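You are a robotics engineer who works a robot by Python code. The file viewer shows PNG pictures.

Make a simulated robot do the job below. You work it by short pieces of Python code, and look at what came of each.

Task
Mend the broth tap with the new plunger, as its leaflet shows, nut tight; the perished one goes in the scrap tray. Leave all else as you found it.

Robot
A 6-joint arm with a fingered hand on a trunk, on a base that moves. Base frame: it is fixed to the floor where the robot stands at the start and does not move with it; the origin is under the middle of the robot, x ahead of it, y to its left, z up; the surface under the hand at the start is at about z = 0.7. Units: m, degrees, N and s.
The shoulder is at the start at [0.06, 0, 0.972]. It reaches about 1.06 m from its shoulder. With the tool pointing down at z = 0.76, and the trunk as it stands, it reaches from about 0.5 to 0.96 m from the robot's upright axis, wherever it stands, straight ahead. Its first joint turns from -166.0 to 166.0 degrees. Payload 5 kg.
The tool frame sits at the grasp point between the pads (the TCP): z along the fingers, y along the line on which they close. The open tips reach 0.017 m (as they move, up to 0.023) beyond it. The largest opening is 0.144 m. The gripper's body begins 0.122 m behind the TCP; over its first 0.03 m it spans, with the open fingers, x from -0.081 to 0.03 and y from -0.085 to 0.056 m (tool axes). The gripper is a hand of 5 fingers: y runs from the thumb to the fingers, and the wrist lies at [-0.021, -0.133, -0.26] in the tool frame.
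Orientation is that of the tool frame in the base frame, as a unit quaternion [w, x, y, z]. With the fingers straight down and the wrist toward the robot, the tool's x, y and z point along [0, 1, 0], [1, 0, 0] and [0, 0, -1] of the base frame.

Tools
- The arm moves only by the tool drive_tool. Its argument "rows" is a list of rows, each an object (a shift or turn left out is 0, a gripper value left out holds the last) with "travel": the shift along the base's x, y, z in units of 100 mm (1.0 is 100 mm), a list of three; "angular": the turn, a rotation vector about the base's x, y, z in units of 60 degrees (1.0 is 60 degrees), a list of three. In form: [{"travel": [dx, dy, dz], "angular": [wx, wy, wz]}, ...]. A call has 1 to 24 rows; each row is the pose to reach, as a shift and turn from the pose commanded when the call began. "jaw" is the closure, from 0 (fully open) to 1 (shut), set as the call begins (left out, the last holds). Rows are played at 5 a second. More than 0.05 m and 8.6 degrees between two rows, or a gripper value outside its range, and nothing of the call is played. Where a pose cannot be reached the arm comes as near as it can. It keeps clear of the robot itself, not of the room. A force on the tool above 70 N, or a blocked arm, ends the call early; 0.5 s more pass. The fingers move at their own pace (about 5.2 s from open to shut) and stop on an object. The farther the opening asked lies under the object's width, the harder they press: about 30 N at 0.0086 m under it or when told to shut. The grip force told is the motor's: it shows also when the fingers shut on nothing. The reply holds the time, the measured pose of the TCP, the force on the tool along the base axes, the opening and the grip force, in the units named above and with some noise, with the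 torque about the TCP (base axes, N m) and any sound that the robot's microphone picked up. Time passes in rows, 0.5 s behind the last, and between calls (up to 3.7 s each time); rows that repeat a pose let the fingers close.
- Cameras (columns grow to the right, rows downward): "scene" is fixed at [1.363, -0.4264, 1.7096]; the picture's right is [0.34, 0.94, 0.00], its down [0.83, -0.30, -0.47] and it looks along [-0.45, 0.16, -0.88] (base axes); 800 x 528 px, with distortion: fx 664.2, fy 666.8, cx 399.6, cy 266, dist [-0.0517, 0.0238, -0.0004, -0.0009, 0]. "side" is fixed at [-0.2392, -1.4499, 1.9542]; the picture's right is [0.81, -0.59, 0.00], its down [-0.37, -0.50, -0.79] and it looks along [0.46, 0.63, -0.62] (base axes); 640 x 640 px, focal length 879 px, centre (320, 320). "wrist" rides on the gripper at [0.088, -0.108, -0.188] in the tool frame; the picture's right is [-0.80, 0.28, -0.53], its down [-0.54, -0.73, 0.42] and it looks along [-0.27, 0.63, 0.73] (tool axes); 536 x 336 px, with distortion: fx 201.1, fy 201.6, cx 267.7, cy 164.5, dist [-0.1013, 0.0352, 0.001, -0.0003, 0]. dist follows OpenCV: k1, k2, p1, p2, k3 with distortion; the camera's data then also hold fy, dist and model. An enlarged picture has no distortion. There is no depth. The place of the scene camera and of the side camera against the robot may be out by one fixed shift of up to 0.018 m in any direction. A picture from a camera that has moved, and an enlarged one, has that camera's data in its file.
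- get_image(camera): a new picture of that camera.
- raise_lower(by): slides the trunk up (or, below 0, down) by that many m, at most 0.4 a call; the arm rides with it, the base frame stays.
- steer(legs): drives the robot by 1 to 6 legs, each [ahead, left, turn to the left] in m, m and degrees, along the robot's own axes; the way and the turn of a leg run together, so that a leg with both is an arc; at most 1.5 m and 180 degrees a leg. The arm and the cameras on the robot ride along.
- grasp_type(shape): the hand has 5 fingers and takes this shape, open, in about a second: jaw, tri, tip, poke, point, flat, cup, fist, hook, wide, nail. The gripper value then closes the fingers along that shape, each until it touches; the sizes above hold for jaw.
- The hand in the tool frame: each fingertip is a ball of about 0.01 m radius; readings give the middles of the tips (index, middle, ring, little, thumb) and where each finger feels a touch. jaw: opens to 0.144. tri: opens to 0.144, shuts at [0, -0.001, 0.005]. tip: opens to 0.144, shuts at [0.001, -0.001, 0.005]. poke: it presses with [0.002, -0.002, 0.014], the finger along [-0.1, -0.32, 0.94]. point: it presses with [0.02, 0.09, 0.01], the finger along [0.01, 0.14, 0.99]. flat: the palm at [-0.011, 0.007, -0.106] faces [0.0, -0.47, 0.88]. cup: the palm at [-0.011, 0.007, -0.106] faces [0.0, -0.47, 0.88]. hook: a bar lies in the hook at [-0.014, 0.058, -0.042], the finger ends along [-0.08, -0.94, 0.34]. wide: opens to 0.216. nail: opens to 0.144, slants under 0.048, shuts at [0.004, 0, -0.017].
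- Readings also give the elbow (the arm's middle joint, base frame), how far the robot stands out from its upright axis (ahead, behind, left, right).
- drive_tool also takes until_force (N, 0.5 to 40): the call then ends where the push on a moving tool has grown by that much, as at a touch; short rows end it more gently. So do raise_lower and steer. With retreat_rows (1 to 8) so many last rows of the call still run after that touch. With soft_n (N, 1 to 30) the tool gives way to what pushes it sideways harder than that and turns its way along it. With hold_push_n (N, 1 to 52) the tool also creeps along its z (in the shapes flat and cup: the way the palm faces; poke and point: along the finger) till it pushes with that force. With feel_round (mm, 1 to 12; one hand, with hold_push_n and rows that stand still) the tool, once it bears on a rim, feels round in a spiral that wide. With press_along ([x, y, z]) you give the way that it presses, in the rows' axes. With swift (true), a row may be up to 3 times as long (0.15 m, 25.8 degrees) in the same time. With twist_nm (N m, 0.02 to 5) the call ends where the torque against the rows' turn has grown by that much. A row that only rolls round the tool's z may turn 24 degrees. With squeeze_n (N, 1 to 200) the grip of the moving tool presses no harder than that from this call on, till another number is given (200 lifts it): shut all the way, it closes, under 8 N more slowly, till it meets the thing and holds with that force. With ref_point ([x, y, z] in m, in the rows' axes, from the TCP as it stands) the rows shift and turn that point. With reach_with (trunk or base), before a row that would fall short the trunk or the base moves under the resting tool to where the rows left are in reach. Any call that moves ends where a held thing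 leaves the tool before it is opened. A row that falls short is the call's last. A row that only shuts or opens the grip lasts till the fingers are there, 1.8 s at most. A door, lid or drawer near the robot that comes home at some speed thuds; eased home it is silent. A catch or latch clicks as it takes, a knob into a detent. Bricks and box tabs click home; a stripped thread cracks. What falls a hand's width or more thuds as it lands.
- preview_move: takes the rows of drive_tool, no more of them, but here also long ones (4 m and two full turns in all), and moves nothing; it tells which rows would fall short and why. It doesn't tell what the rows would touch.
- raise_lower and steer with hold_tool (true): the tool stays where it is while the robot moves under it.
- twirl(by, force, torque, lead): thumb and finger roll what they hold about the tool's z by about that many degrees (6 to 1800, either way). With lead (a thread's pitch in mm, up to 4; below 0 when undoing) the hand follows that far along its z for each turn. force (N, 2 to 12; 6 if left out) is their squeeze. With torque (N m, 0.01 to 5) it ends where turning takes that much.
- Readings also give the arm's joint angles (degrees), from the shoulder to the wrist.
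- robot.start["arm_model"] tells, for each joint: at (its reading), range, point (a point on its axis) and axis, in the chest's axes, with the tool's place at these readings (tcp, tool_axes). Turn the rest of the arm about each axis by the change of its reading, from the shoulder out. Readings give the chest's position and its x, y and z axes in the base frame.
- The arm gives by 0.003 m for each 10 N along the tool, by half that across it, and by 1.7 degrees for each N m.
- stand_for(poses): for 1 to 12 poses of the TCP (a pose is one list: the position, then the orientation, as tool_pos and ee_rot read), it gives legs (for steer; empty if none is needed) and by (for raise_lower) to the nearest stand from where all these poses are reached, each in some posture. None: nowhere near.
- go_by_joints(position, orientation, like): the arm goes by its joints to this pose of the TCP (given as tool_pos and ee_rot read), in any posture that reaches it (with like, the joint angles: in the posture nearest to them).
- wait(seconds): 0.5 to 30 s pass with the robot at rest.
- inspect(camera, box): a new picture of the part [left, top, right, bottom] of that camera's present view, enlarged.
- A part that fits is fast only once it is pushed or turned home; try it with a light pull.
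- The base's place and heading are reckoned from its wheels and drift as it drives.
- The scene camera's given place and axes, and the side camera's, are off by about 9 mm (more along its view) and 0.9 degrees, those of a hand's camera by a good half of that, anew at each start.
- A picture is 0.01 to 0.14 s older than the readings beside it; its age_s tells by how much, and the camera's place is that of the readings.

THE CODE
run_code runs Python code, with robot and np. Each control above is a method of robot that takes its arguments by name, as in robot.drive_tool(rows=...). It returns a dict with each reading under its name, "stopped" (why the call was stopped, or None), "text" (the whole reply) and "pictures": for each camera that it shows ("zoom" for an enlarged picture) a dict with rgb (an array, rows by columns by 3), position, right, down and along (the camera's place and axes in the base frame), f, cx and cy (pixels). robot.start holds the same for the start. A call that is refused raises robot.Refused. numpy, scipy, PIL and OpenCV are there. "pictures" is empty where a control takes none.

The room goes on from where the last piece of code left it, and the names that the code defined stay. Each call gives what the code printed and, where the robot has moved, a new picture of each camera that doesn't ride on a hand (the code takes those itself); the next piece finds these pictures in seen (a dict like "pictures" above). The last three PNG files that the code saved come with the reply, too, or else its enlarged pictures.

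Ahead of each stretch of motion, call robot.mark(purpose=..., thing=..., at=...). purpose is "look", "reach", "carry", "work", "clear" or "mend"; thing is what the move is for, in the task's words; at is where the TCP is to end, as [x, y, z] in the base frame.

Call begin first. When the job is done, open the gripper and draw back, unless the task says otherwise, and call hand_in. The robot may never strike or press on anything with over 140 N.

Request:
begin()

```text
The code runs in /workdir/runs/start0.
t: 0.0
tool_pos: [0.1454, -0.5509, 0.8443]
ee_rot: [0.0, 0.707, 0.707, 0.0]
contact_force: [-0.1, 0.3, -0.1]
torque: [0.02, 0.01, 0.01]
width: 0.1437
grip_force: 0.1
shape: jaw
fingertips: [[0.008, 0.0806, 0.0048], [-0.0158, 0.0812, 0.0053], [-0.0389, 0.0829, 0.0003], [-0.0608, 0.0804, -0.0261], [0.0002, -0.0825, 0.0027]]
joint angles: [94.8, 26.8, 0.0, 92.2, 15.8, 82.9, -135.8]
elbow: [0.0453, -0.1932, 1.2692]
trunk travel left (down, up): [-0.381, 0.209]
robot x, y, heading: [-0.0003, 0.0007, 0.2]
stands out: [0.319, 0.319, 0.319, 0.639]
chest position: [0.0003, -0.0019, 0.9722]
chest axes: [[1.0, 0.0, 0.0004], [0.0, 1.0, 0.0013], [-0.0004, -0.0013, 1.0]]
at 0 s; pictures: scene, side
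```

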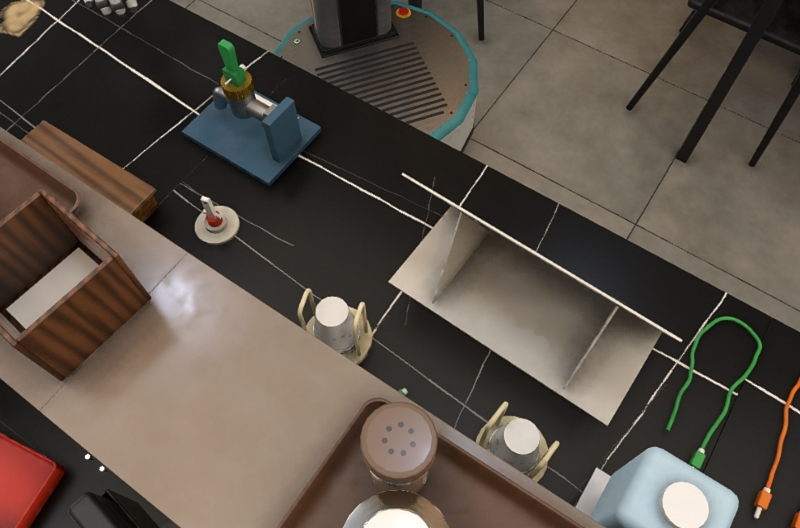

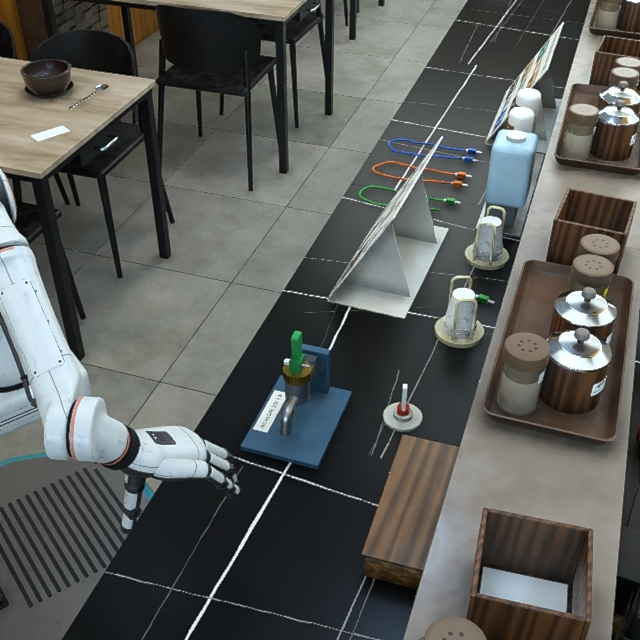

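```python
from PIL import Image
import cv2
print({k:v for k,v in robot.start.items() if k not in('pictures','text')})
def save(p,n):
    Image.fromarray(np.asarray(p['rgb']).astype(np.uint8)).save(n)
def zoom(cam,box,n):
    r=robot.inspect(camera=cam,box=box); p=r['pictures']['zoom']; save(p,n); return p
w=robot.get_image(camera='wrist'); p=w['pictures']['wrist']; save(p,'w.png'); print({k:v for k,v in p.items() if k!='rgb'})
z1=zoom('scene',[170,20,330,190],'a.png')
z2=zoom('side',[230,310,380,480],'b.png')
print({k:v for k,v in z1.items() if k!='rgb'}, z1['rgb'].shape)
```

```text
{'stopped': None, 't': 0.0, 'tool_pos': [0.1454, -0.5509, 0.8443], 'ee_rot': [0.0, 0.707, 0.707, 0.0], 'contact_force': [-0.1, 0.3, -0.1], 'torque': [0.02, 0.01, 0.01], 'width': 0.1437, 'grip_force': 0.1, 'shape': 'jaw', 'fingertips': [[0.008, 0.0806, 0.0048], [-0.0158, 0.0812, 0.0053], [-0.0389, 0.0829, 0.0003], [-0.0608, 0.0804, -0.0261], [0.0002, -0.0825, 0.0027]], 'joint angles': [94.8, 26.8, 0.0, 92.2, 15.8, 82.9, -135.8], 'elbow': [0.0453, -0.1932, 1.2692], 'trunk travel left (down, up)': [-0.381, 0.209], 'robot x, y, heading': [-0.0003, 0.0007, 0.2], 'stands out': [0.319, 0.319, 0.319, 0.639], 'chest position': [0.0003, -0.0019, 0.9722], 'chest axes': [[1.0, 0.0, 0.0004], [0.0, 1.0, 0.0013], [-0.0004, -0.0013, 1.0]], 'arm_model': {'at': [94.85, 26.82, 0.0, 92.17, 15.83, 82.91, -135.77], 'range': [[-164.0, 164.0], [-84.0, 118.0], [0.0, 0.0], [2.0, 147.0], [-164.0, 164.0], [-164.0, 164.0], [-172.0, 172.0]], 'point': [[0.0603, 0.001, -0.1714], [0.0604, 0.0012, 0.0002], [0.0564, -0.0464, 0.095], [0.0441, -0.1922, 0.2985], [0.0328, -0.3256, 0.2693], [0.0121, -0.5689, 0.1344], [0.0542, -0.569, 0.0785]], 'axis': [[-0.0004, -0.0013, -1.0], [0.9964, -0.0845, -0.0003], [0.0, 0.0, 0.0], [0.9964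, -0.0845, -0.0003], [-0.0741, -0.8722, -0.4835], [0.7834, -0.6205, -0.0353], [0.6015, -0.0012, -0.7989]], 'slides': [False, False, False, False, False, False, False], 'tcp': [0.1453, -0.548, -0.1259], 'tool_axes': [[-0.0001, 1.0, -0.0016], [1.0, 0.0001, -0.0004], [-0.0004, -0.0016, -1.0]]}}
{'position': array([ 0.0363, -0.4615,  1.0311]), 'right': array([ 0.2837, -0.7974,  0.5326]), 'down': array([-0.7253, -0.5417, -0.4248]), 'along': array([ 0.6273, -0.2659, -0.732 ]), 'f': 201.1, 'cx': 267.7, 'cy': 164.5, 'fy': 201.6, 'dist': array([-0.1013,  0.0352,  0.001 , -0.0003,  0.    ]), 'model': 'radial', 'age_s': 0.043}
{'position': array([ 1.363 , -0.4264,  1.7096]), 'right': array([0.3384, 0.941 , 0.    ]), 'down': array([ 0.8281, -0.2978, -0.4749]), 'along': array([-0.4469,  0.1607, -0.88  ]), 'f': 2028.2, 'cx': 860.5, 'cy': 756.1, 'age_s': 0.046} (525, 800, 3)
at 0 s; pictures: w.png, a.png, b.png
```

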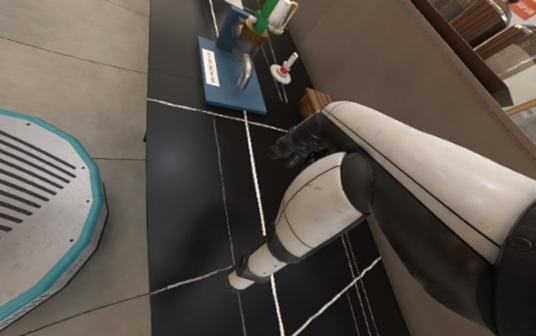

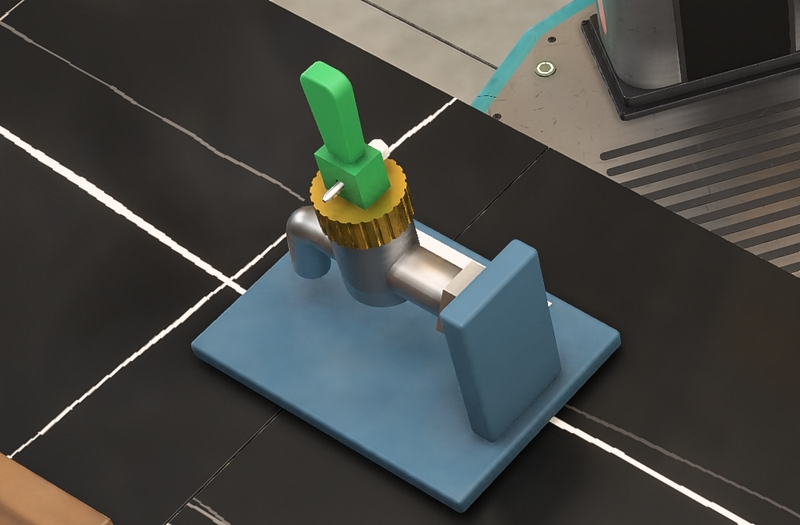

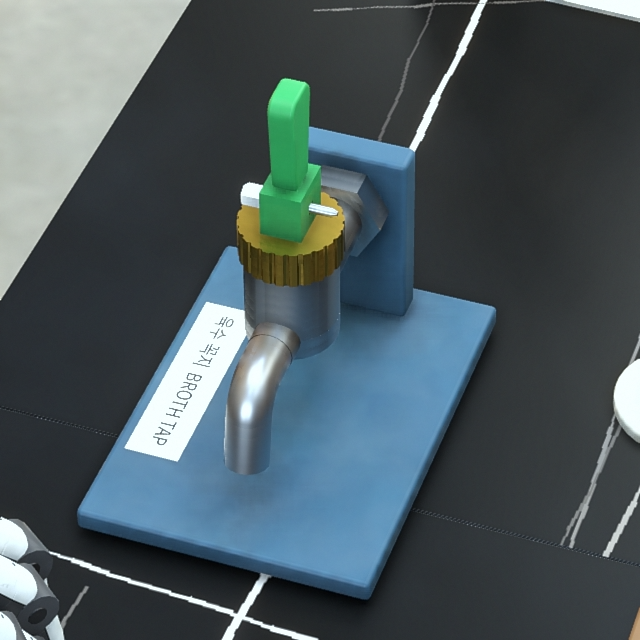

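```python
z3=zoom('side',[310,130,480,330],'a.png')
z4=zoom('side',[370,365,440,440],'b.png')
z5=zoom('scene',[175,180,265,255],'c.png')
```

```text
at 0 s; pictures: a.png, b.png, c.png
```

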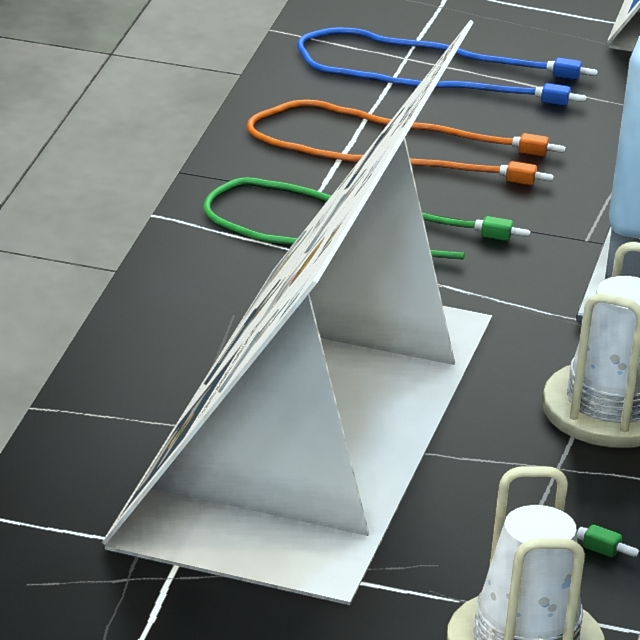

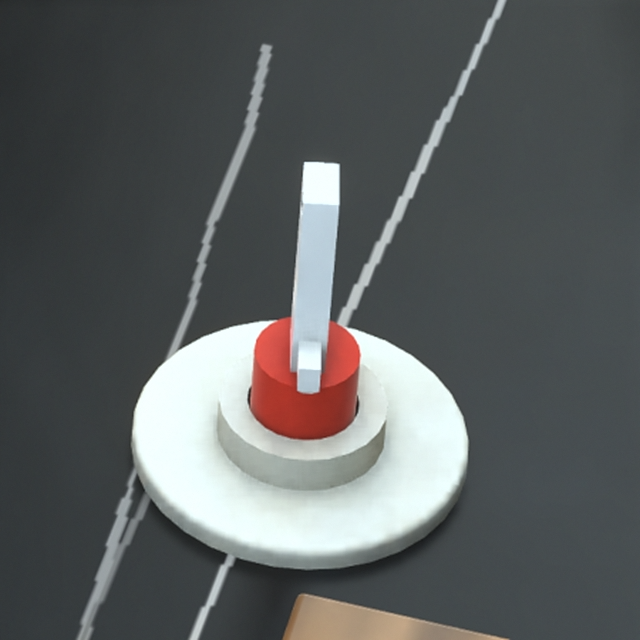

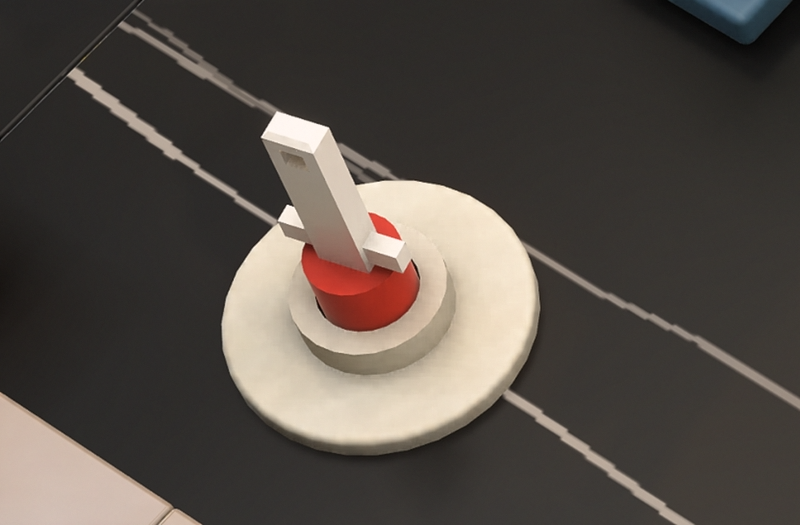

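```python
from scipy.spatial.transform import Rotation as R, Slerp
np.set_printoptions(precision=4,suppress=True)
def ray(p,u,v):
    K=np.array([[p['f'],0,p['cx']],[0,p.get('fy',p['f']),p['cy']],[0,0,1.]])
    if 'dist' in p and p['dist'] is not None:
        x,y=cv2.undistortPointsIter(np.array([[[u,v]]],float),K,np.array(p['dist'],float),None,None,(3,100,1e-9))[0,0]
    else: x,y=(u-K[0,2])/K[0,0],(v-K[1,2])/K[1,1]
    d=np.array(p['right'])*x+np.array(p['down'])*y+np.array(p['along'])
    return np.array(p['position'],float),d/np.linalg.norm(d)
def onz(p,u,v,z):
    o,d=ray(p,u,v); return o+d*(z-o[2])/d[2]
def tri(*obs):
    A=np.zeros((3,3));b=np.zeros(3);rs=[]
    for p,u,v in obs:
        o,d=ray(p,u,v);M=np.eye(3)-np.outer(d,d);A+=M;b+=M@o;rs.append((o,M))
    x=np.linalg.solve(A,b); return x,[round(float(np.linalg.norm(M@(x-o))),4) for o,M in rs]
def proj(p,X):
    X=np.atleast_2d(X)-np.array(p['position'])
    c=np.stack([X@np.array(p['right']),X@np.array(p['down']),X@np.array(p['along'])],1)
    K=np.array([[p['f'],0,p['cx']],[0,p.get('fy',p['f']),p['cy']],[0,0,1.]])
    d=np.array(p['dist'],float) if p.get('dist') is not None else np.zeros(5)
    return cv2.projectPoints(c,np.zeros(3),np.zeros(3),K,d)[0][:,0]
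S0=robot.start['pictures']['scene'];D0=robot.start['pictures']['side'];W0=p
print('lever top',tri((z1,322,72),(z2,290,87)))
print('pin tip',tri((z1,325,199),(z2,337,212)))
print('pin head',tri((z1,380,146),(z2,248,192)))
print('plate c1',tri((z1,192,347),(z2,370,587)))
print('plate c2',tri((z1,462,504),(z2,496,308)))
print('plate c3',tri((z1,621,335),(z2,227,247)))
print('plunger top',tri((z5,298,130),(z4,321,182)))
print('leaflet top1',tri((S0,403,174),(z3,316,284)))
print('leaflet top2',tri((S0,682,341),(z3,471,21)))
print('leaflet base1',tri((S0,389,281),(z3,350,602)))
print('leaflet base2',tri((S0,609,423),(z3,491,316)))
print('leaflet front', onz(z3,104,545,0.70))
print('counter edge',onz(D0,283,290,0.7),onz(D0,105,572,0.7),onz(S0,486,166,0.7),onz(S0,726,293,0.7))
z6=zoom('scene',[0,0,200,132],'a.png')
z7=zoom('wrist',[150,0,350,126],'b.png')
z8=zoom('side',[440,0,640,200],'c.png')
```

```text
lever top (array([ 0.4741, -0.4105,  0.9297]), [0.0048, 0.0048])
pin tip (array([ 0.4881, -0.4296,  0.8549]), [0.0046, 0.0046])
pin head (array([ 0.4599, -0.3912,  0.8558]), [0.0044, 0.0044])
plate c1 (array([ 0.4323, -0.536 ,  0.7086]), [0.0059, 0.0059])
plate c2 (array([ 0.6089, -0.4081,  0.7083]), [0.0033, 0.0033])
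plate c3 (array([ 0.5166, -0.2806,  0.7094]), [0.0038, 0.0038])
plunger top (array([ 0.6555, -0.5183,  0.7797]), [0.0041, 0.0041])
leaflet top1 (array([ 0.8464, -0.2357,  0.9576]), [0.0001, 0.0001])
leaflet top2 (array([ 1.1976, -0.0017,  0.9565]), [0.0034, 0.0034])
leaflet base1 (array([ 0.8694, -0.2681,  0.6959]), [0.0001, 0.0001])
leaflet base2 (array([ 1.2196, -0.0329,  0.6932]), [0.0052, 0.0052])
leaflet front [ 0.7631 -0.1114  0.7   ]
counter edge [ 0.7012 -0.0147  0.7   ] [ 0.0028 -0.5038  0.7   ] [ 0.7048 -0.0167  0.7   ] [1.0887 0.266  0.7   ]
at 0 s; pictures: a.png, b.png, c.png
```

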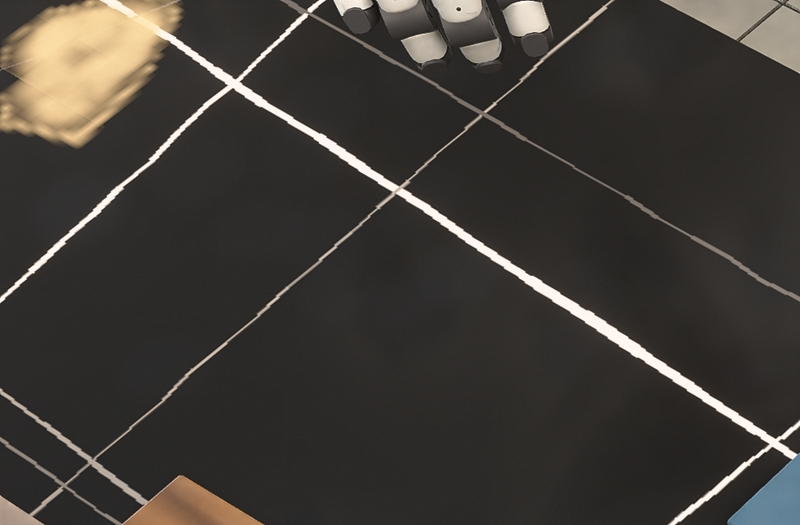

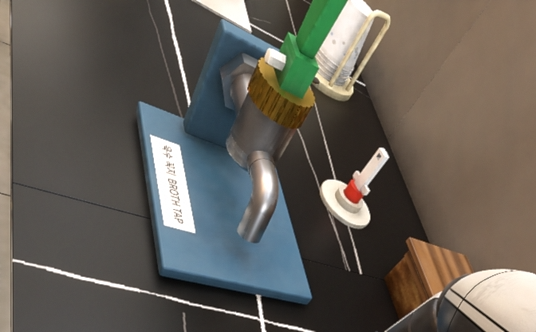

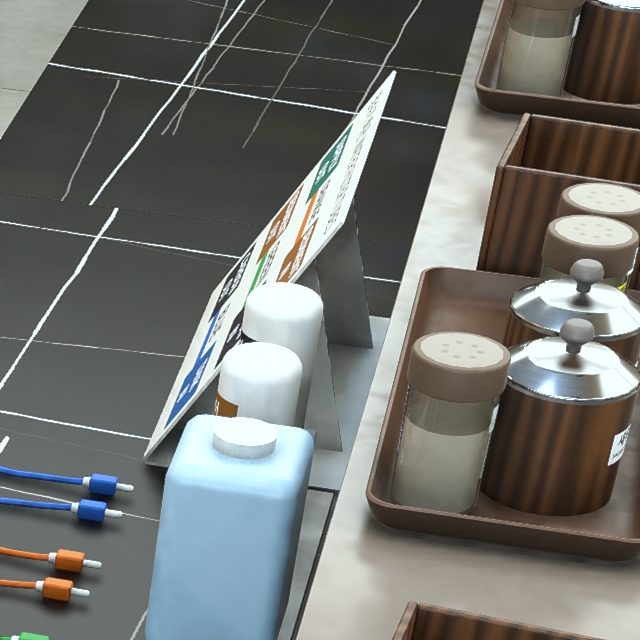

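```python
z6=zoom('wrist',[380,0,536,130],'a.png')
z7=zoom('side',[430,170,560,360],'b.png')
z8=zoom('side',[340,420,640,640],'c.png')
```

```text
at 0 s; pictures: a.png, b.png, c.png
```

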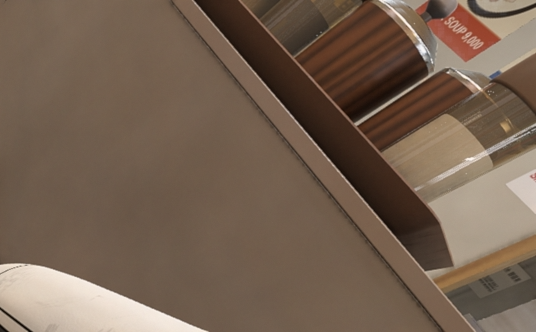

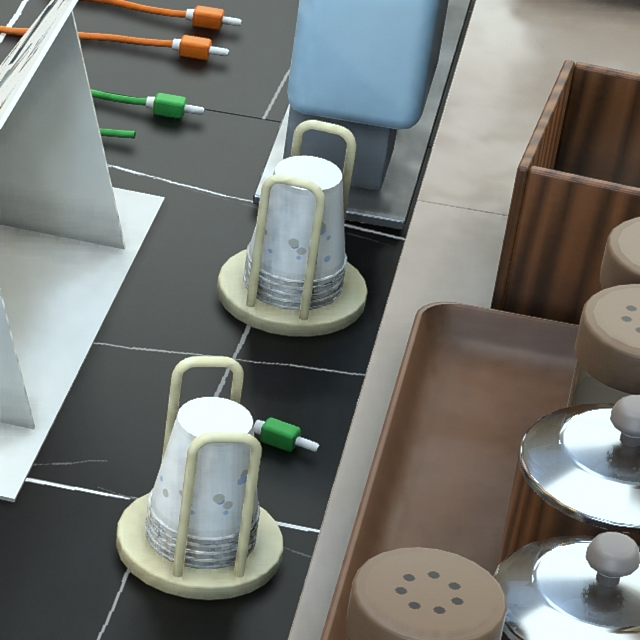

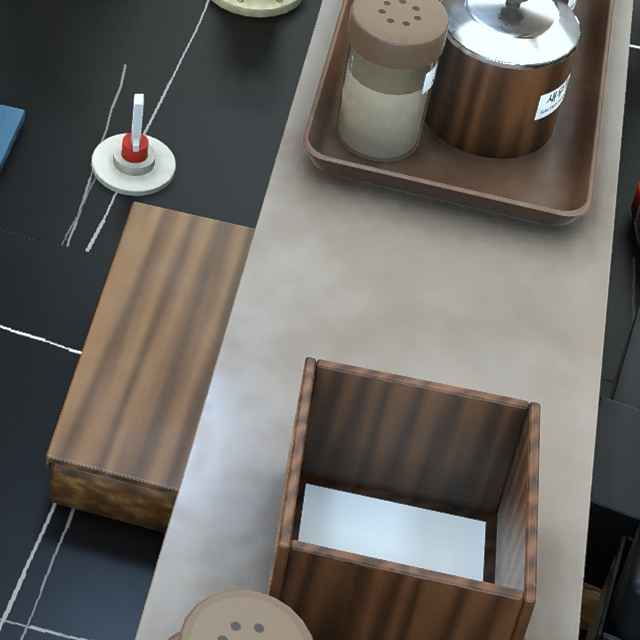

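```python
th=np.radians(35.2);U=np.array([np.cos(th),np.sin(th),0]);N=np.array([np.sin(th),-np.cos(th),0]);Z=np.array([0,0,1.])
def B(u,n,z): return U*u+N*n+Z*z
def C(x): x=np.array(x); return np.array([x@U,x@N,x[2]])
def rect(p,o,ex,ey,w,h):
    gx,gy=np.meshgrid(np.arange(w)/w,np.arange(h)/h)
    P=o+gx[...,None]*ex+gy[...,None]*ey
    Pf=P.reshape(-1,3)
    uv=proj(p,Pf).reshape(h,w,2).astype(np.float32)
    d=Pf-np.array(p['position']); ca=(d@np.array(p['along']))/np.linalg.norm(d,axis=1)
    uv[(ca<0.45).reshape(h,w)]=-10
    return cv2.remap(np.asarray(p['rgb']).astype(np.uint8),uv[...,0],uv[...,1],cv2.INTER_CUBIC)
t1=onz(z3,314,284,0.957);t2=onz(z3,470,21,0.957);b1=onz(z3,104,543,0.70)
ims=[]
for box in ([320,205,425,310],[350,130,455,235]):
    q=robot.inspect(camera='side',box=box)['pictures']['zoom']; ims.append(rect(q,t1,t2-t1,b1-t1,840,600))
Image.fromarray(np.maximum(*ims)).save('a.png')
m=[rect(q,B(1.3,1.2,0.7),-U*2.2,-N*0.9,1100,450) for q in (S0,D0,W0)]
Image.fromarray(np.vstack(m)).save('b.png')
z6=zoom('wrist',[200,180,460,336],'c.png')
```

```text
at 0 s; pictures: a.png, b.png, c.png
```

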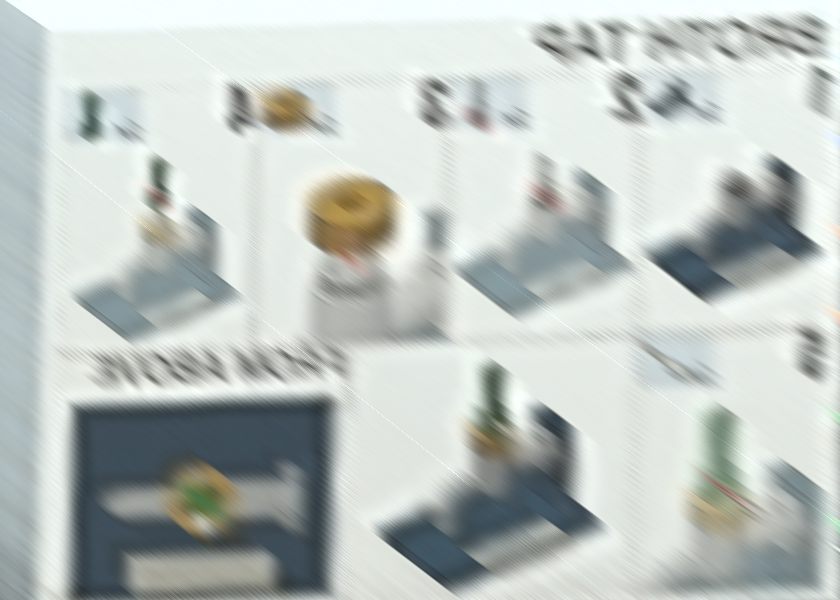

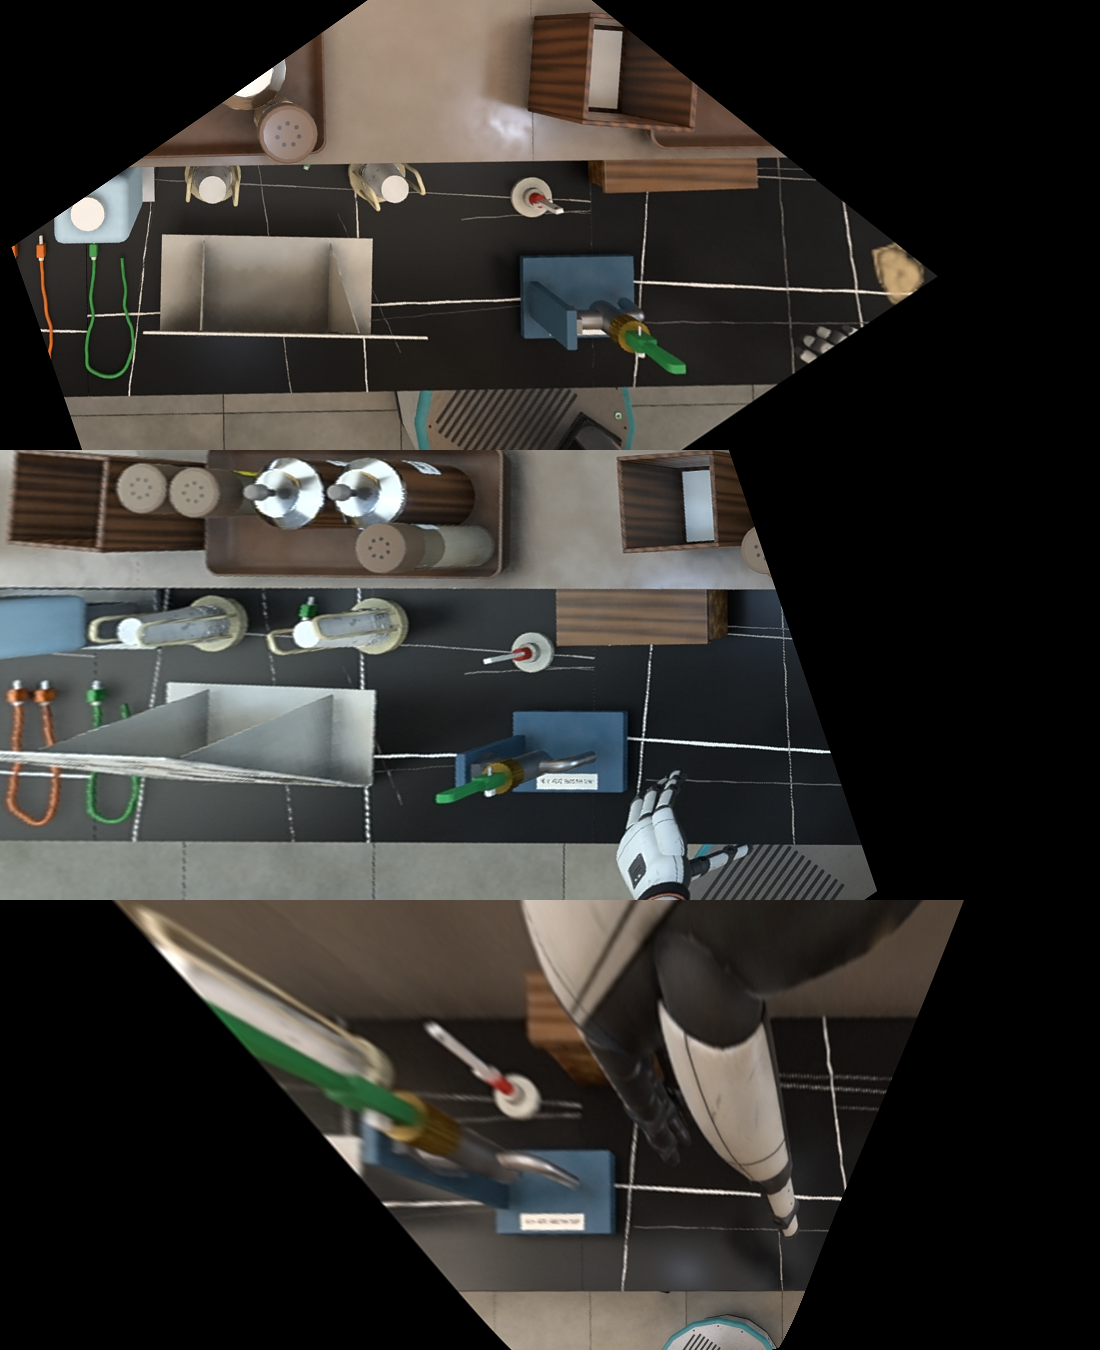

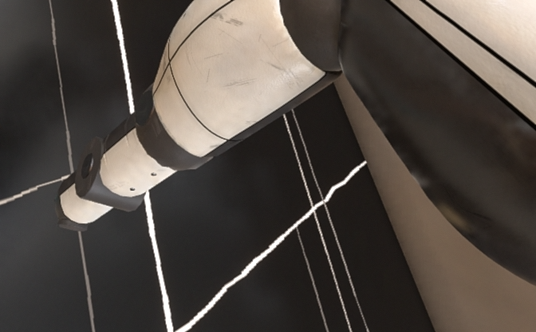

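```python
z6=zoom('side',[0,0,200,200],'a.png')
z7=zoom('scene',[0,390,210,528],'b.png')
z8=zoom('scene',[540,350,800,528],'c.png')
```

```text
at 0 s; pictures: a.png, b.png, c.png
```

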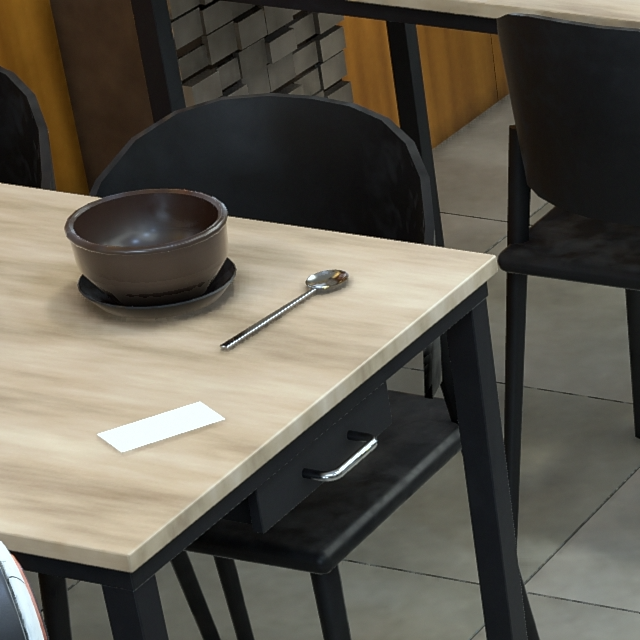

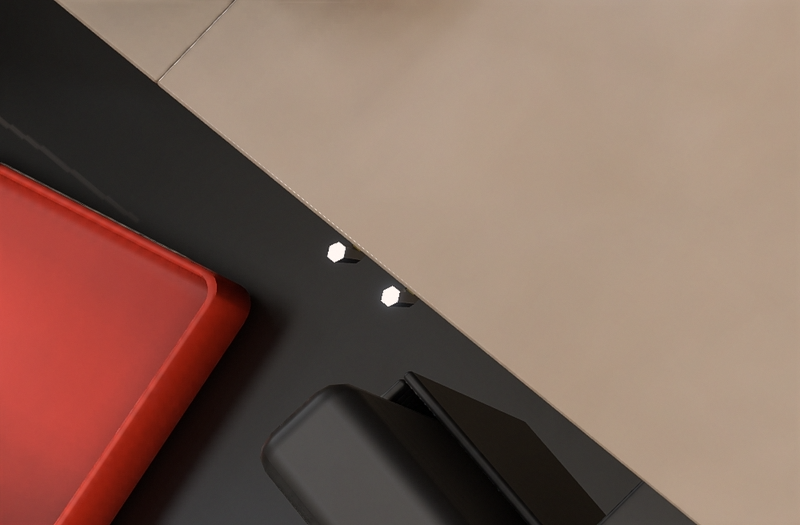

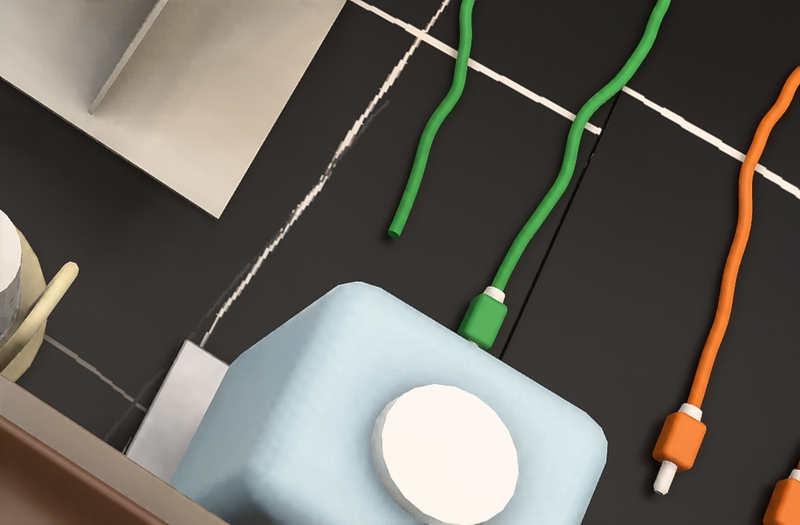

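```python
za=zoom('scene',[170,30,303,118],'a.png')
zb=zoom('side',[250,322,346,418],'b.png')
zc=zoom('wrist',[215,0,295,50],'c.png')
print(za['f'],zb['f'],zc['f'])
```

```text
3888.2 5861.3 1171.2
at 0 s; pictures: a.png, b.png, c.png
```

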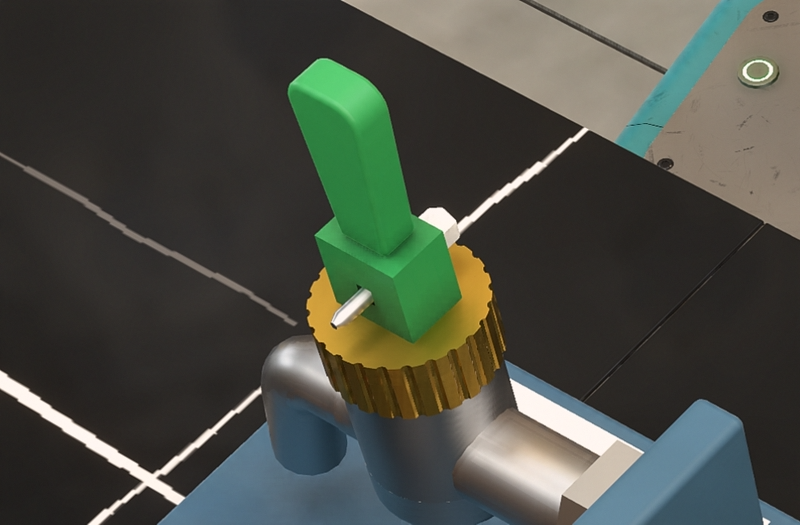

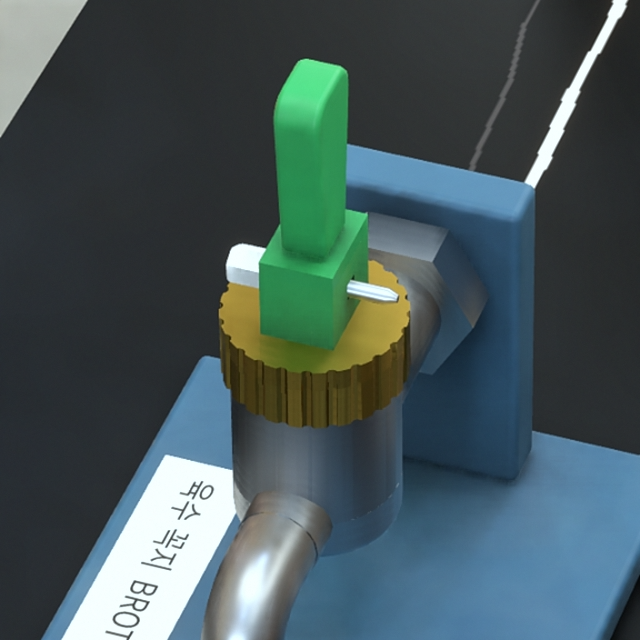

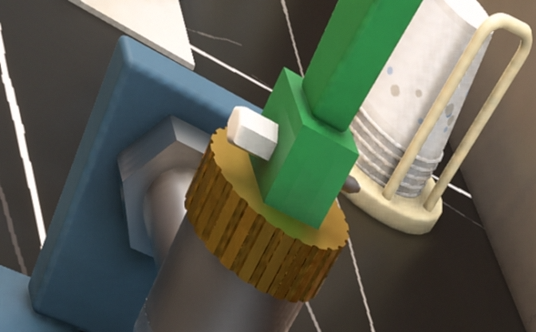

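```python
from scipy.optimize import least_squares
AM=robot.start['arm_model'];AT=np.array(AM['at']);RG=np.array(AM['range']);IDX=[0,1,3,4,5,6]
last=robot.start
def fk(q,ch=None,pts=False):
    Rm=np.eye(3);t=np.zeros(3);P=[]
    for i in range(7):
        if i==2: continue
        a=np.array(AM['axis'][i]);pp=np.array(AM['point'][i]);P.append(Rm@pp+t)
        Ri=R.from_rotvec(a/np.linalg.norm(a)*np.radians(q[i]-AT[i])).as_matrix()
        t=Rm@(pp-Ri@pp)+t;Rm=Rm@Ri
    pos=Rm@np.array(AM['tcp'])+t;Rt=Rm@np.array(AM['tool_axes']).T
    cp,ca=(np.array(last['chest position']),np.array(last['chest axes']).T) if ch is None else ch
    if pts: return [cp+ca@x for x in P]
    return cp+ca@pos,ca@Rt
def ik(pos,Rt,q0,ch=None):
    def f(x):
        q=np.zeros(7);q[IDX]=x;p_,R_=fk(q,ch)
        return np.r_[(p_-pos)*1000,R.from_matrix(R_@Rt.T).as_rotvec()*300]
    s=least_squares(f,np.clip(np.array(q0,float)[IDX],RG[IDX,0]+.01,RG[IDX,1]-.01),bounds=(RG[IDX,0],RG[IDX,1]),max_nfev=60)
    q=np.zeros(7);q[IDX]=s.x;return q,np.linalg.norm(s.fun)
def Rq(q): return R.from_quat([q[1],q[2],q[3],q[0]]).as_matrix()
def qR(M): x=R.from_matrix(M).as_quat(); return [x[3],x[0],x[1],x[2]]
def ori(yaw,tilt=0,tiltn=0):
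    # yaw: direction of tool y from +u (ccw); tilt: fingers lean toward +n ; tiltn: fingers lean toward +u
    a=th+np.radians(yaw);y=np.array([np.cos(a),np.sin(a),0]);z=-Z;M=np.stack([np.cross(y,z),y,z],1)
    return R.from_rotvec(np.cross(-Z,N)*np.radians(tilt)).as_matrix()@R.from_rotvec(np.cross(-Z,U)*np.radians(tiltn)).as_matrix()@M
q0=np.array(last['joint angles'])
for tilt in (0,20,45):
    q=q0.copy()
    for yaw in (30,0,-30,-60,-90,-120,-150,-180):
        q,e=ik(B(0.15,0.59,0.856),ori(yaw,tilt),q);print(tilt,yaw,q.round(0),round(e,1))
# bundle adjustment
OBS=[]
def ob(name,cam,p,u,v,s=1.5): OBS.append((name,cam,{k:p[k] for k in p if k!='rgb'},u,v,s))
CAL={'scene':np.zeros(6),'side':np.zeros(6),'wrist':np.zeros(6)}
def cal(p,cam,c=None):
    c=CAL[cam] if c is None else c
    M=np.stack([p['right'],p['down'],p['along']],1);M2=M@R.from_rotvec(c[3:]).as_matrix()
    q=dict(p);q['position']=np.array(p['position'])+M@c[:3];q['right'],q['down'],q['along']=M2.T;return q
PT={}
def ba(verbose=True,fixed={}):
    names=sorted({o[0] for o in OBS if sum(x[0]==o[0] for x in OBS)>1 or o[0] in fixed})
    obs=[o for o in OBS if o[0] in names];cams=list(CAL)
    pre=[]
    for n_,cam,p,u,v,s in obs:
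        M=np.stack([p['right'],p['down'],p['along']],1);o,d=ray(p,u,v);pre.append((names.index(n_),cams.index(cam),o,M,np.linalg.solve(M,d),s/p['f']))
    X0=[fixed[n_][0] if n_ in fixed else tri(*[(cal(o[2],o[1]),o[3],o[4]) for o in obs if o[0]==n_])[0] for n_ in names]
    def f(x):
        c=x[:18].reshape(3,6);X=x[18:].reshape(-1,3);Rs=R.from_rotvec(c[:,3:]).as_matrix();r=[]
        for i,k,o,M,d,s in pre:
            v=Rs[k].T@(M.T@(X[i]-o)-c[k,:3]);L=np.linalg.norm(v);r.append(np.cross(v,d)/np.hypot(s*L,0.0005 if k==2 else 0.0001))
        for k in range(3): r.append(c[k,:3]/(0.003 if k==2 else 0.011));r.append(c[k,3:]/np.radians(0.3 if k==2 else 0.55))
        for n_ in fixed:
            if n_ in names: r.append((X[names.index(n_)]-fixed[n_][0])/fixed[n_][1])
        return np.concatenate(r)
    s=least_squares(f,np.r_[np.concatenate([CAL[k] for k in cams]),np.ravel(X0)],loss='soft_l1',f_scale=2.5,x_scale=0.001)
    for k,cn in enumerate(cams): CAL[cn]=s.x[6*k:6*k+6]
    for i,n_ in enumerate(names): PT[n_]=s.x[18+3*i:21+3*i]
    if verbose:
        res=np.linalg.norm(s.fun[:3*len(obs)].reshape(-1,3),axis=1)
        for cn in cams: print(cn,(CAL[cn][:3]*1000).round(1),np.degrees(CAL[cn][3:]).round(2))
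        for n_ in names: print(n_,C(PT[n_]),[(o[1][:2],round(float(r),1)) for o,r in zip(obs,res) if o[0]==n_])
# block corners: b{u}{n}{t/b}
ob('b++t','scene',za,394,279);ob('b-+t','scene',za,315,236);ob('b+-t','scene',za,442,231);ob('b++b','scene',za,415,343);ob('b+-b','scene',za,462,295)
ob('b++t','side',zb,367,213);ob('b-+t','side',zb,333,277);ob('b--t','side',zb,259,262);ob('b-+b','side',zb,333,349);ob('b--b','side',zb,261,334)
ob('b-+t','wrist',zc,358,153);ob('b--t','wrist',zc,302,133);ob('b+-t','wrist',zc,285,67);ob('b-+b','wrist',zc,319,229);ob('b--b','wrist',zc,266,205)
ob('pintip','scene',za,334,325);ob('pintip','side',zb,398,298)
ob('lf1','side',z3,350,603);ob('lf1','scene',S0,389,281,0.8);ob('lf1','wrist',zc,193,68)
ob('lf2','side',z3,492,316);ob('lf2','scene',z8,219,218)
ob('pl-+','scene',z1,193,348,2.5);ob('pl-+','side',z2,369,587,3);
ob('pl++','scene',z1,462,503,2.5);ob('pl++','side',z2,495,308,3)
ob('pl+-','scene',z1,620,335,2.5);ob('pl+-','side',z2,227,247,3)
ob('np','scene',z5,298,129,2);ob('np','side',z4,321,180,3)
ba()
```

```text
0 30 [  55.   37.    0.   75.   -3.  108. -161.] 0.0
0 0 [  58.   27.    0.   91.   16.   83. -134.] 0.0
0 -30 [  58.   17.    0.  105.   30.   57. -106.] 0.0
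0 -60 [ 53.   8.   0. 116.  30.  31. -66.] 0.0
0 -90 [ 44.   5.   0. 120. -25.  22.  22.] 0.0
0 -120 [ 36.   9.   0. 116. -58.  45.  70.] 0.0
0 -150 [ 31.  17.   0. 104. -63.  72.  86.] 0.0
0 -180 [ 31.  28.   0.  89. -64.  98.  95.] 0.0
20 30 [  55.   21.    0.   97.   12.   79. -164.] 0.0
20 0 [  59.   14.    0.  110.   35.   61. -149.] 0.0
20 -30 [  58.    7.    0.  123.   64.   41. -139.] 0.0
20 -60 [  52.    1.    0.  133.  112.   20. -147.] 0.0
20 -90 [ 42.  -0.   0. 137.  46. -20. -28.] 0.0
20 -120 [ 32.   4.   0. 132.  99. -41. -36.] 0.0
20 -150 [ 27.  11.   0. 121. 131. -61. -25.] 0.0
20 -180 [ 27.  18.   0. 107. 156. -78. -10.] 0.0
45 30 [  52.    7.    0.  119.   33.   46. -172.] 22.5
45 0 [  56.    4.    0.  126.   62.   42. -172.] 38.1
45 -30 [  58.    1.    0.  133.   91.   40. -172.] 57.7
45 -60 [  59.   -1.    0.  139.  120.   41. -172.] 76.6
45 -90 [  56.    0.    0.  145.  149.   46. -172.] 90.0
45 -120 [  52.   14.    0.  147.  164.   72. -172.] 105.0
45 -150 [  54.   22.    0.  147.  164.   81. -154.] 171.2
45 -180 [ 21.  14.   0. 124. 127. -69.  28.] 0.0
scene [ 7.   2.5 -4.4] [-0.14  0.31  0.97]
side [ 3.5 -1.   9.7] [ 0.35  0.09 -0.26]
wrist [ 0.3  1.  -0.6] [-0.01 -0.09 -0.04]
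b++t [0.1844 0.615  0.8723] [('sc', 0.3), ('si', 0.3)]
b+-t [0.1843 0.5936 0.873 ] [('sc', 0.2), ('wr', 0.3)]
b-+b [0.1536 0.6153 0.8468] [('si', 0.4), ('wr', 0.7)]
b-+t [0.1546 0.6153 0.8727] [('sc', 0.4), ('si', 0.2), ('wr', 1.0)]
b--b [0.1528 0.5939 0.8468] [('si', 0.1), ('wr', 0.2)]
b--t [0.1542 0.5933 0.8719] [('si', 0.8), ('wr', 1.7)]
lf1 [0.5713 0.7213 0.702 ] [('si', 0.4), ('sc', 0.8), ('wr', 0.2)]
lf2 [0.9916 0.7368 0.7013] [('si', 0.2), ('sc', 0.1)]
np [0.2527 0.799  0.7859] [('sc', 0.1), ('si', 0.2)]
pintip [0.1691 0.6295 0.857 ] [('sc', 0.2), ('si', 0.2)]
pl++ [0.2791 0.6822 0.7133] [('sc', 0.3), ('si', 0.3)]
pl+- [0.2791 0.5252 0.7123] [('sc', 0.3), ('si', 0.3)]
pl-+ [0.0622 0.6831 0.7116] [('sc', 0.1), ('si', 0.1)]
at 0 s; pictures: none, as the robot has not moved
```

```python
robot.mark(purpose='reach',thing='pin of the broth tap',at=B(0.169,0.583,0.863).tolist())
last=robot.grasp_type(shape='tip');print(last['text'])
h1=zoom('side',[90,400,250,545],'a.png')
w=robot.get_image(camera='wrist')['pictures']['wrist'];save(w,'b.png')
h2=zoom('scene',[40,0,173,88],'c.png')
```

```text
t: 0.9
tool_pos: [0.1452, -0.5508, 0.8448]
ee_rot: [0.0, 0.708, 0.706, 0.0]
contact_force: [0.2, -0.5, -0.4]
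torque: [0.0, 0.02, -0.01]
width: 0.1398
grip_force: 0.1
shape: tip
fingertips: [[0.0011, 0.0759, 0.0066], [-0.0125, -0.0048, -0.0601], [-0.0355, -0.0101, -0.0761], [-0.0519, -0.0119, -0.0786], [0.0002, -0.0825, 0.0027]]
joint angles: [94.9, 26.8, 0.0, 92.2, 15.8, 82.9, -135.7]
elbow: [0.0453, -0.1932, 1.2692]
trunk travel left (down, up): [-0.381, 0.209]
robot x, y, heading: [-0.0003, 0.0007, 0.2]
stands out: [0.319, 0.319, 0.319, 0.639]
chest position: [0.0003, -0.0019, 0.9722]
chest axes: [[1.0, 0.0, 0.0004], [0.0, 1.0, 0.0013], [-0.0004, -0.0013, 1.0]]
at 1 s; pictures: scene, side, a.png, b.png, c.png
```

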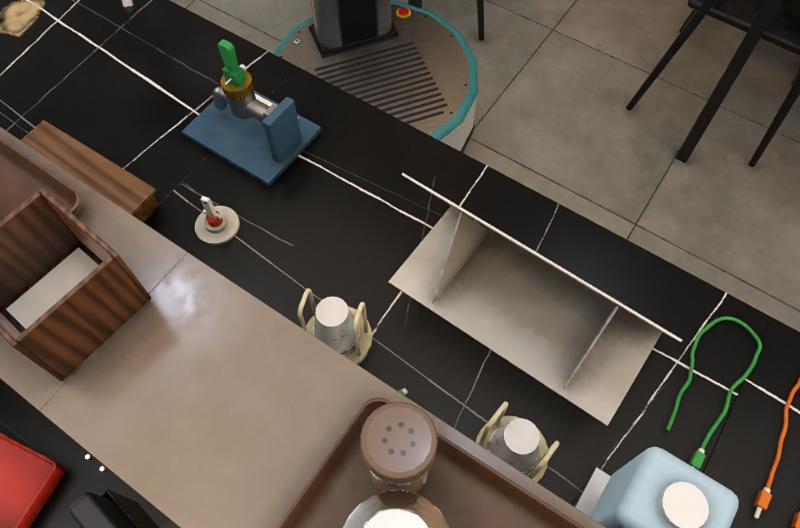

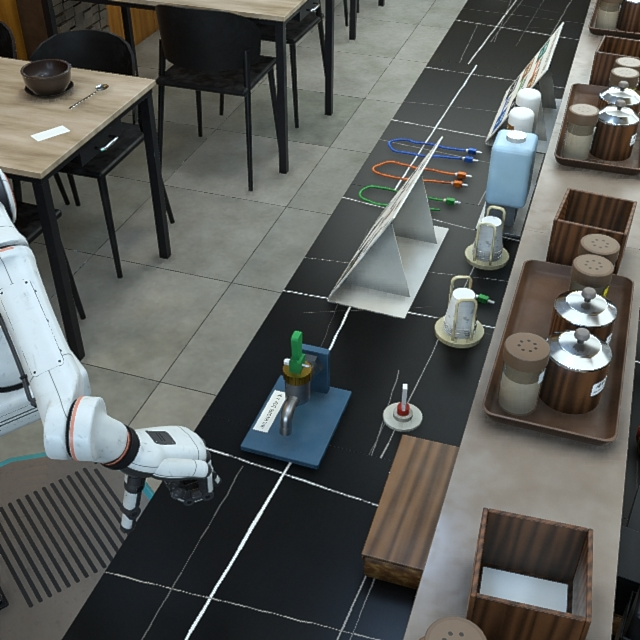

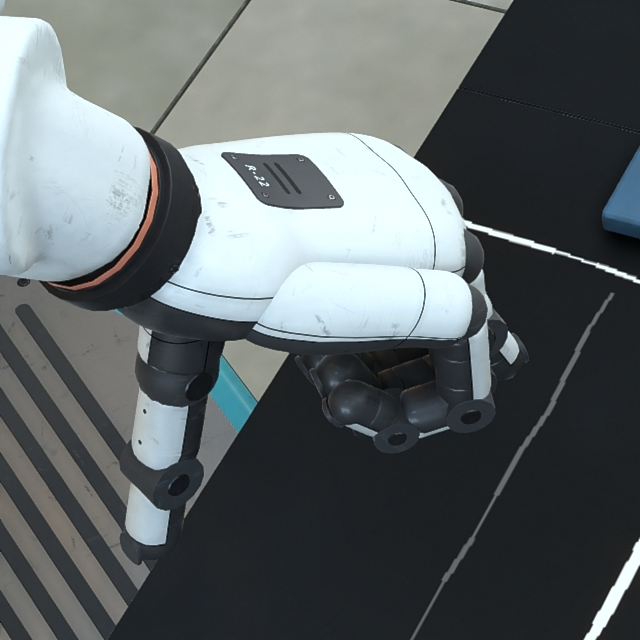

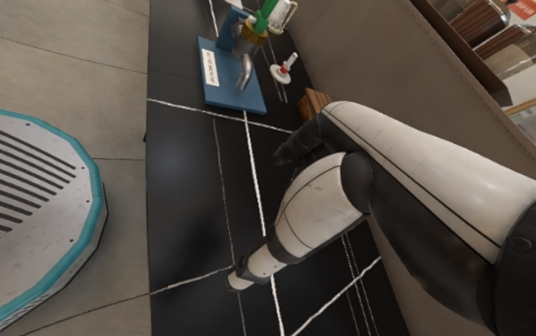

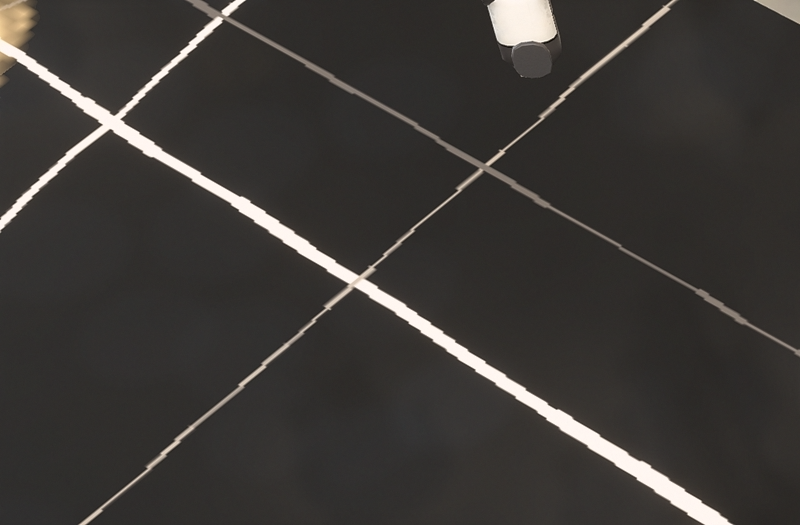

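```python
R0=Rq(robot.start['ee_rot']);P0=np.array(robot.start['tool_pos'])
WC={k:R0.T@np.array(W0[k]) for k in('right','down','along')};WC['position']=R0.T@(W0['position']-P0)
def wcam(pos,Rt):
    q={k:W0[k] for k in W0 if k!='rgb'}
    for k in('right','down','along'): q[k]=Rt@WC[k]
    q['position']=pos+Rt@WC['position'];return q
LF=np.array([B(.56,.53,.70),B(.99,.545,.70),B(.99,.695,.96),B(.56,.68,.96)]);ln=-N*.866+Z*.5
for P in [(0.1,0.42,1.0),(0.25,0.42,1.0),(0.3,0.45,1.02)]:
  for yaw,tl,tn in [(-35,0,30),(-35,0,45),(-20,0,30),(-10,0,25),(-35,15,40),(-60,0,50),(-90,0,60)]:
    Rt=ori(yaw,tl,tn);c=wcam(B(*P),Rt);d=c['position']-LF.mean(0);q,e=ik(B(*P),Rt,q0)
    print(P,yaw,tl,tn,proj(c,LF).round(0).tolist(),round(d@ln/np.linalg.norm(d),2),round(np.linalg.norm(d),2),q.round(0),round(e))
```

```text
(0.1, 0.42, 1.0) -35 0 30 [[207.0, 174.0], [190.0, 125.0], [229.0, 83.0], [265.0, 115.0]] 0.48 0.92 [  84.   -7.    0.  126.   33.  100. -131.] 0
(0.1, 0.42, 1.0) -35 0 45 [[208.0, 213.0], [187.0, 170.0], [220.0, 126.0], [257.0, 148.0]] 0.45 0.94 [  89.    1.    0.  127.   35.  113. -143.] 0
(0.1, 0.42, 1.0) -20 0 30 [[224.0, 183.0], [219.0, 136.0], [263.0, 104.0], [289.0, 137.0]] 0.45 0.94 [  83.   -1.    0.  121.   26.  110. -148.] 0
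(0.1, 0.42, 1.0) -10 0 25 [[239.0, 179.0], [243.0, 134.0], [290.0, 109.0], [310.0, 145.0]] 0.44 0.94 [  80.   -0.    0.  117.   20.  113. -154.] 0
(0.1, 0.42, 1.0) -35 15 40 [[184.0, 206.0], [171.0, 158.0], [217.0, 124.0], [250.0, 153.0]] 0.46 0.93 [  90.   -3.    0.  132.   39.  111. -157.] 0
(0.1, 0.42, 1.0) -60 0 50 [[197.0, 217.0], [154.0, 183.0], [169.0, 125.0], [218.0, 135.0]] 0.48 0.92 [  91.   -6.    0.  135.   45.   99. -115.] 0
(0.1, 0.42, 1.0) -90 0 60 [[202.0, 226.0], [143.0, 216.0], [121.0, 156.0], [176.0, 144.0]] 0.47 0.91 [ 91. -13.   0. 140.  48.  86. -78.] 0
(0.25, 0.42, 1.0) -35 0 30 [[219.0, 202.0], [196.0, 138.0], [240.0, 92.0], [287.0, 135.0]] 0.56 0.79 [  61.  -15.    0.  133.   51.   76. -113.] 0
(0.25, 0.42, 1.0) -35 0 45 [[223.0, 239.0], [193.0, 182.0], [231.0, 132.0], [281.0, 161.0]] 0.52 0.81 [  67.   -8.    0.  137.   59.   90. -130.] 0
(0.25, 0.42, 1.0) -20 0 30 [[229.0, 211.0], [221.0, 149.0], [271.0, 113.0], [307.0, 159.0]] 0.52 0.81 [  62.   -9.    0.  128.   46.   87. -130.] 0
(0.25, 0.42, 1.0) -10 0 25 [[238.0, 207.0], [242.0, 146.0], [296.0, 119.0], [324.0, 169.0]] 0.51 0.81 [  60.   -6.    0.  123.   38.   91. -135.] 0
(0.25, 0.42, 1.0) -35 15 40 [[194.0, 235.0], [175.0, 171.0], [227.0, 132.0], [271.0, 171.0]] 0.54 0.8 [  66.  -13.    0.  142.   64.   86. -144.] 0
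(0.25, 0.42, 1.0) -60 0 50 [[223.0, 235.0], [167.0, 192.0], [183.0, 127.0], [247.0, 141.0]] 0.55 0.79 [  66.  -17.    0.  144.   69.   74. -101.] 0
(0.25, 0.42, 1.0) -90 0 60 [[235.0, 229.0], [161.0, 218.0], [137.0, 152.0], [207.0, 136.0]] 0.55 0.79 [ 63. -23.   0. 147.  70.  59. -60.] 6
(0.3, 0.45, 1.02) -35 0 30 [[213.0, 219.0], [191.0, 147.0], [236.0, 98.0], [285.0, 149.0]] 0.57 0.75 [  52.  -11.    0.  127.   55.   68. -105.] 0
(0.3, 0.45, 1.02) -35 0 45 [[218.0, 257.0], [189.0, 190.0], [229.0, 138.0], [281.0, 173.0]] 0.53 0.76 [  58.   -6.    0.  132.   67.   81. -123.] 0
(0.3, 0.45, 1.02) -20 0 30 [[219.0, 226.0], [215.0, 156.0], [267.0, 118.0], [303.0, 170.0]] 0.53 0.76 [  54.   -6.    0.  122.   50.   80. -122.] 0
(0.3, 0.45, 1.02) -10 0 25 [[225.0, 220.0], [235.0, 152.0], [291.0, 123.0], [317.0, 180.0]] 0.52 0.76 [  52.   -3.    0.  117.   42.   85. -127.] 0
(0.3, 0.45, 1.02) -35 15 40 [[186.0, 253.0], [169.0, 179.0], [223.0, 137.0], [270.0, 182.0]] 0.55 0.75 [  56.  -11.    0.  137.   72.   76. -137.] 0
(0.3, 0.45, 1.02) -60 0 50 [[227.0, 253.0], [167.0, 202.0], [184.0, 134.0], [253.0, 153.0]] 0.57 0.75 [ 55. -14.   0. 139.  77.  64. -95.] 0
(0.3, 0.45, 1.02) -90 0 60 [[247.0, 242.0], [167.0, 227.0], [142.0, 159.0], [219.0, 145.0]] 0.56 0.74 [ 52. -20.   0. 143.  78.  48. -54.] 0
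at 1 s; pictures: none, as the robot has not moved
```

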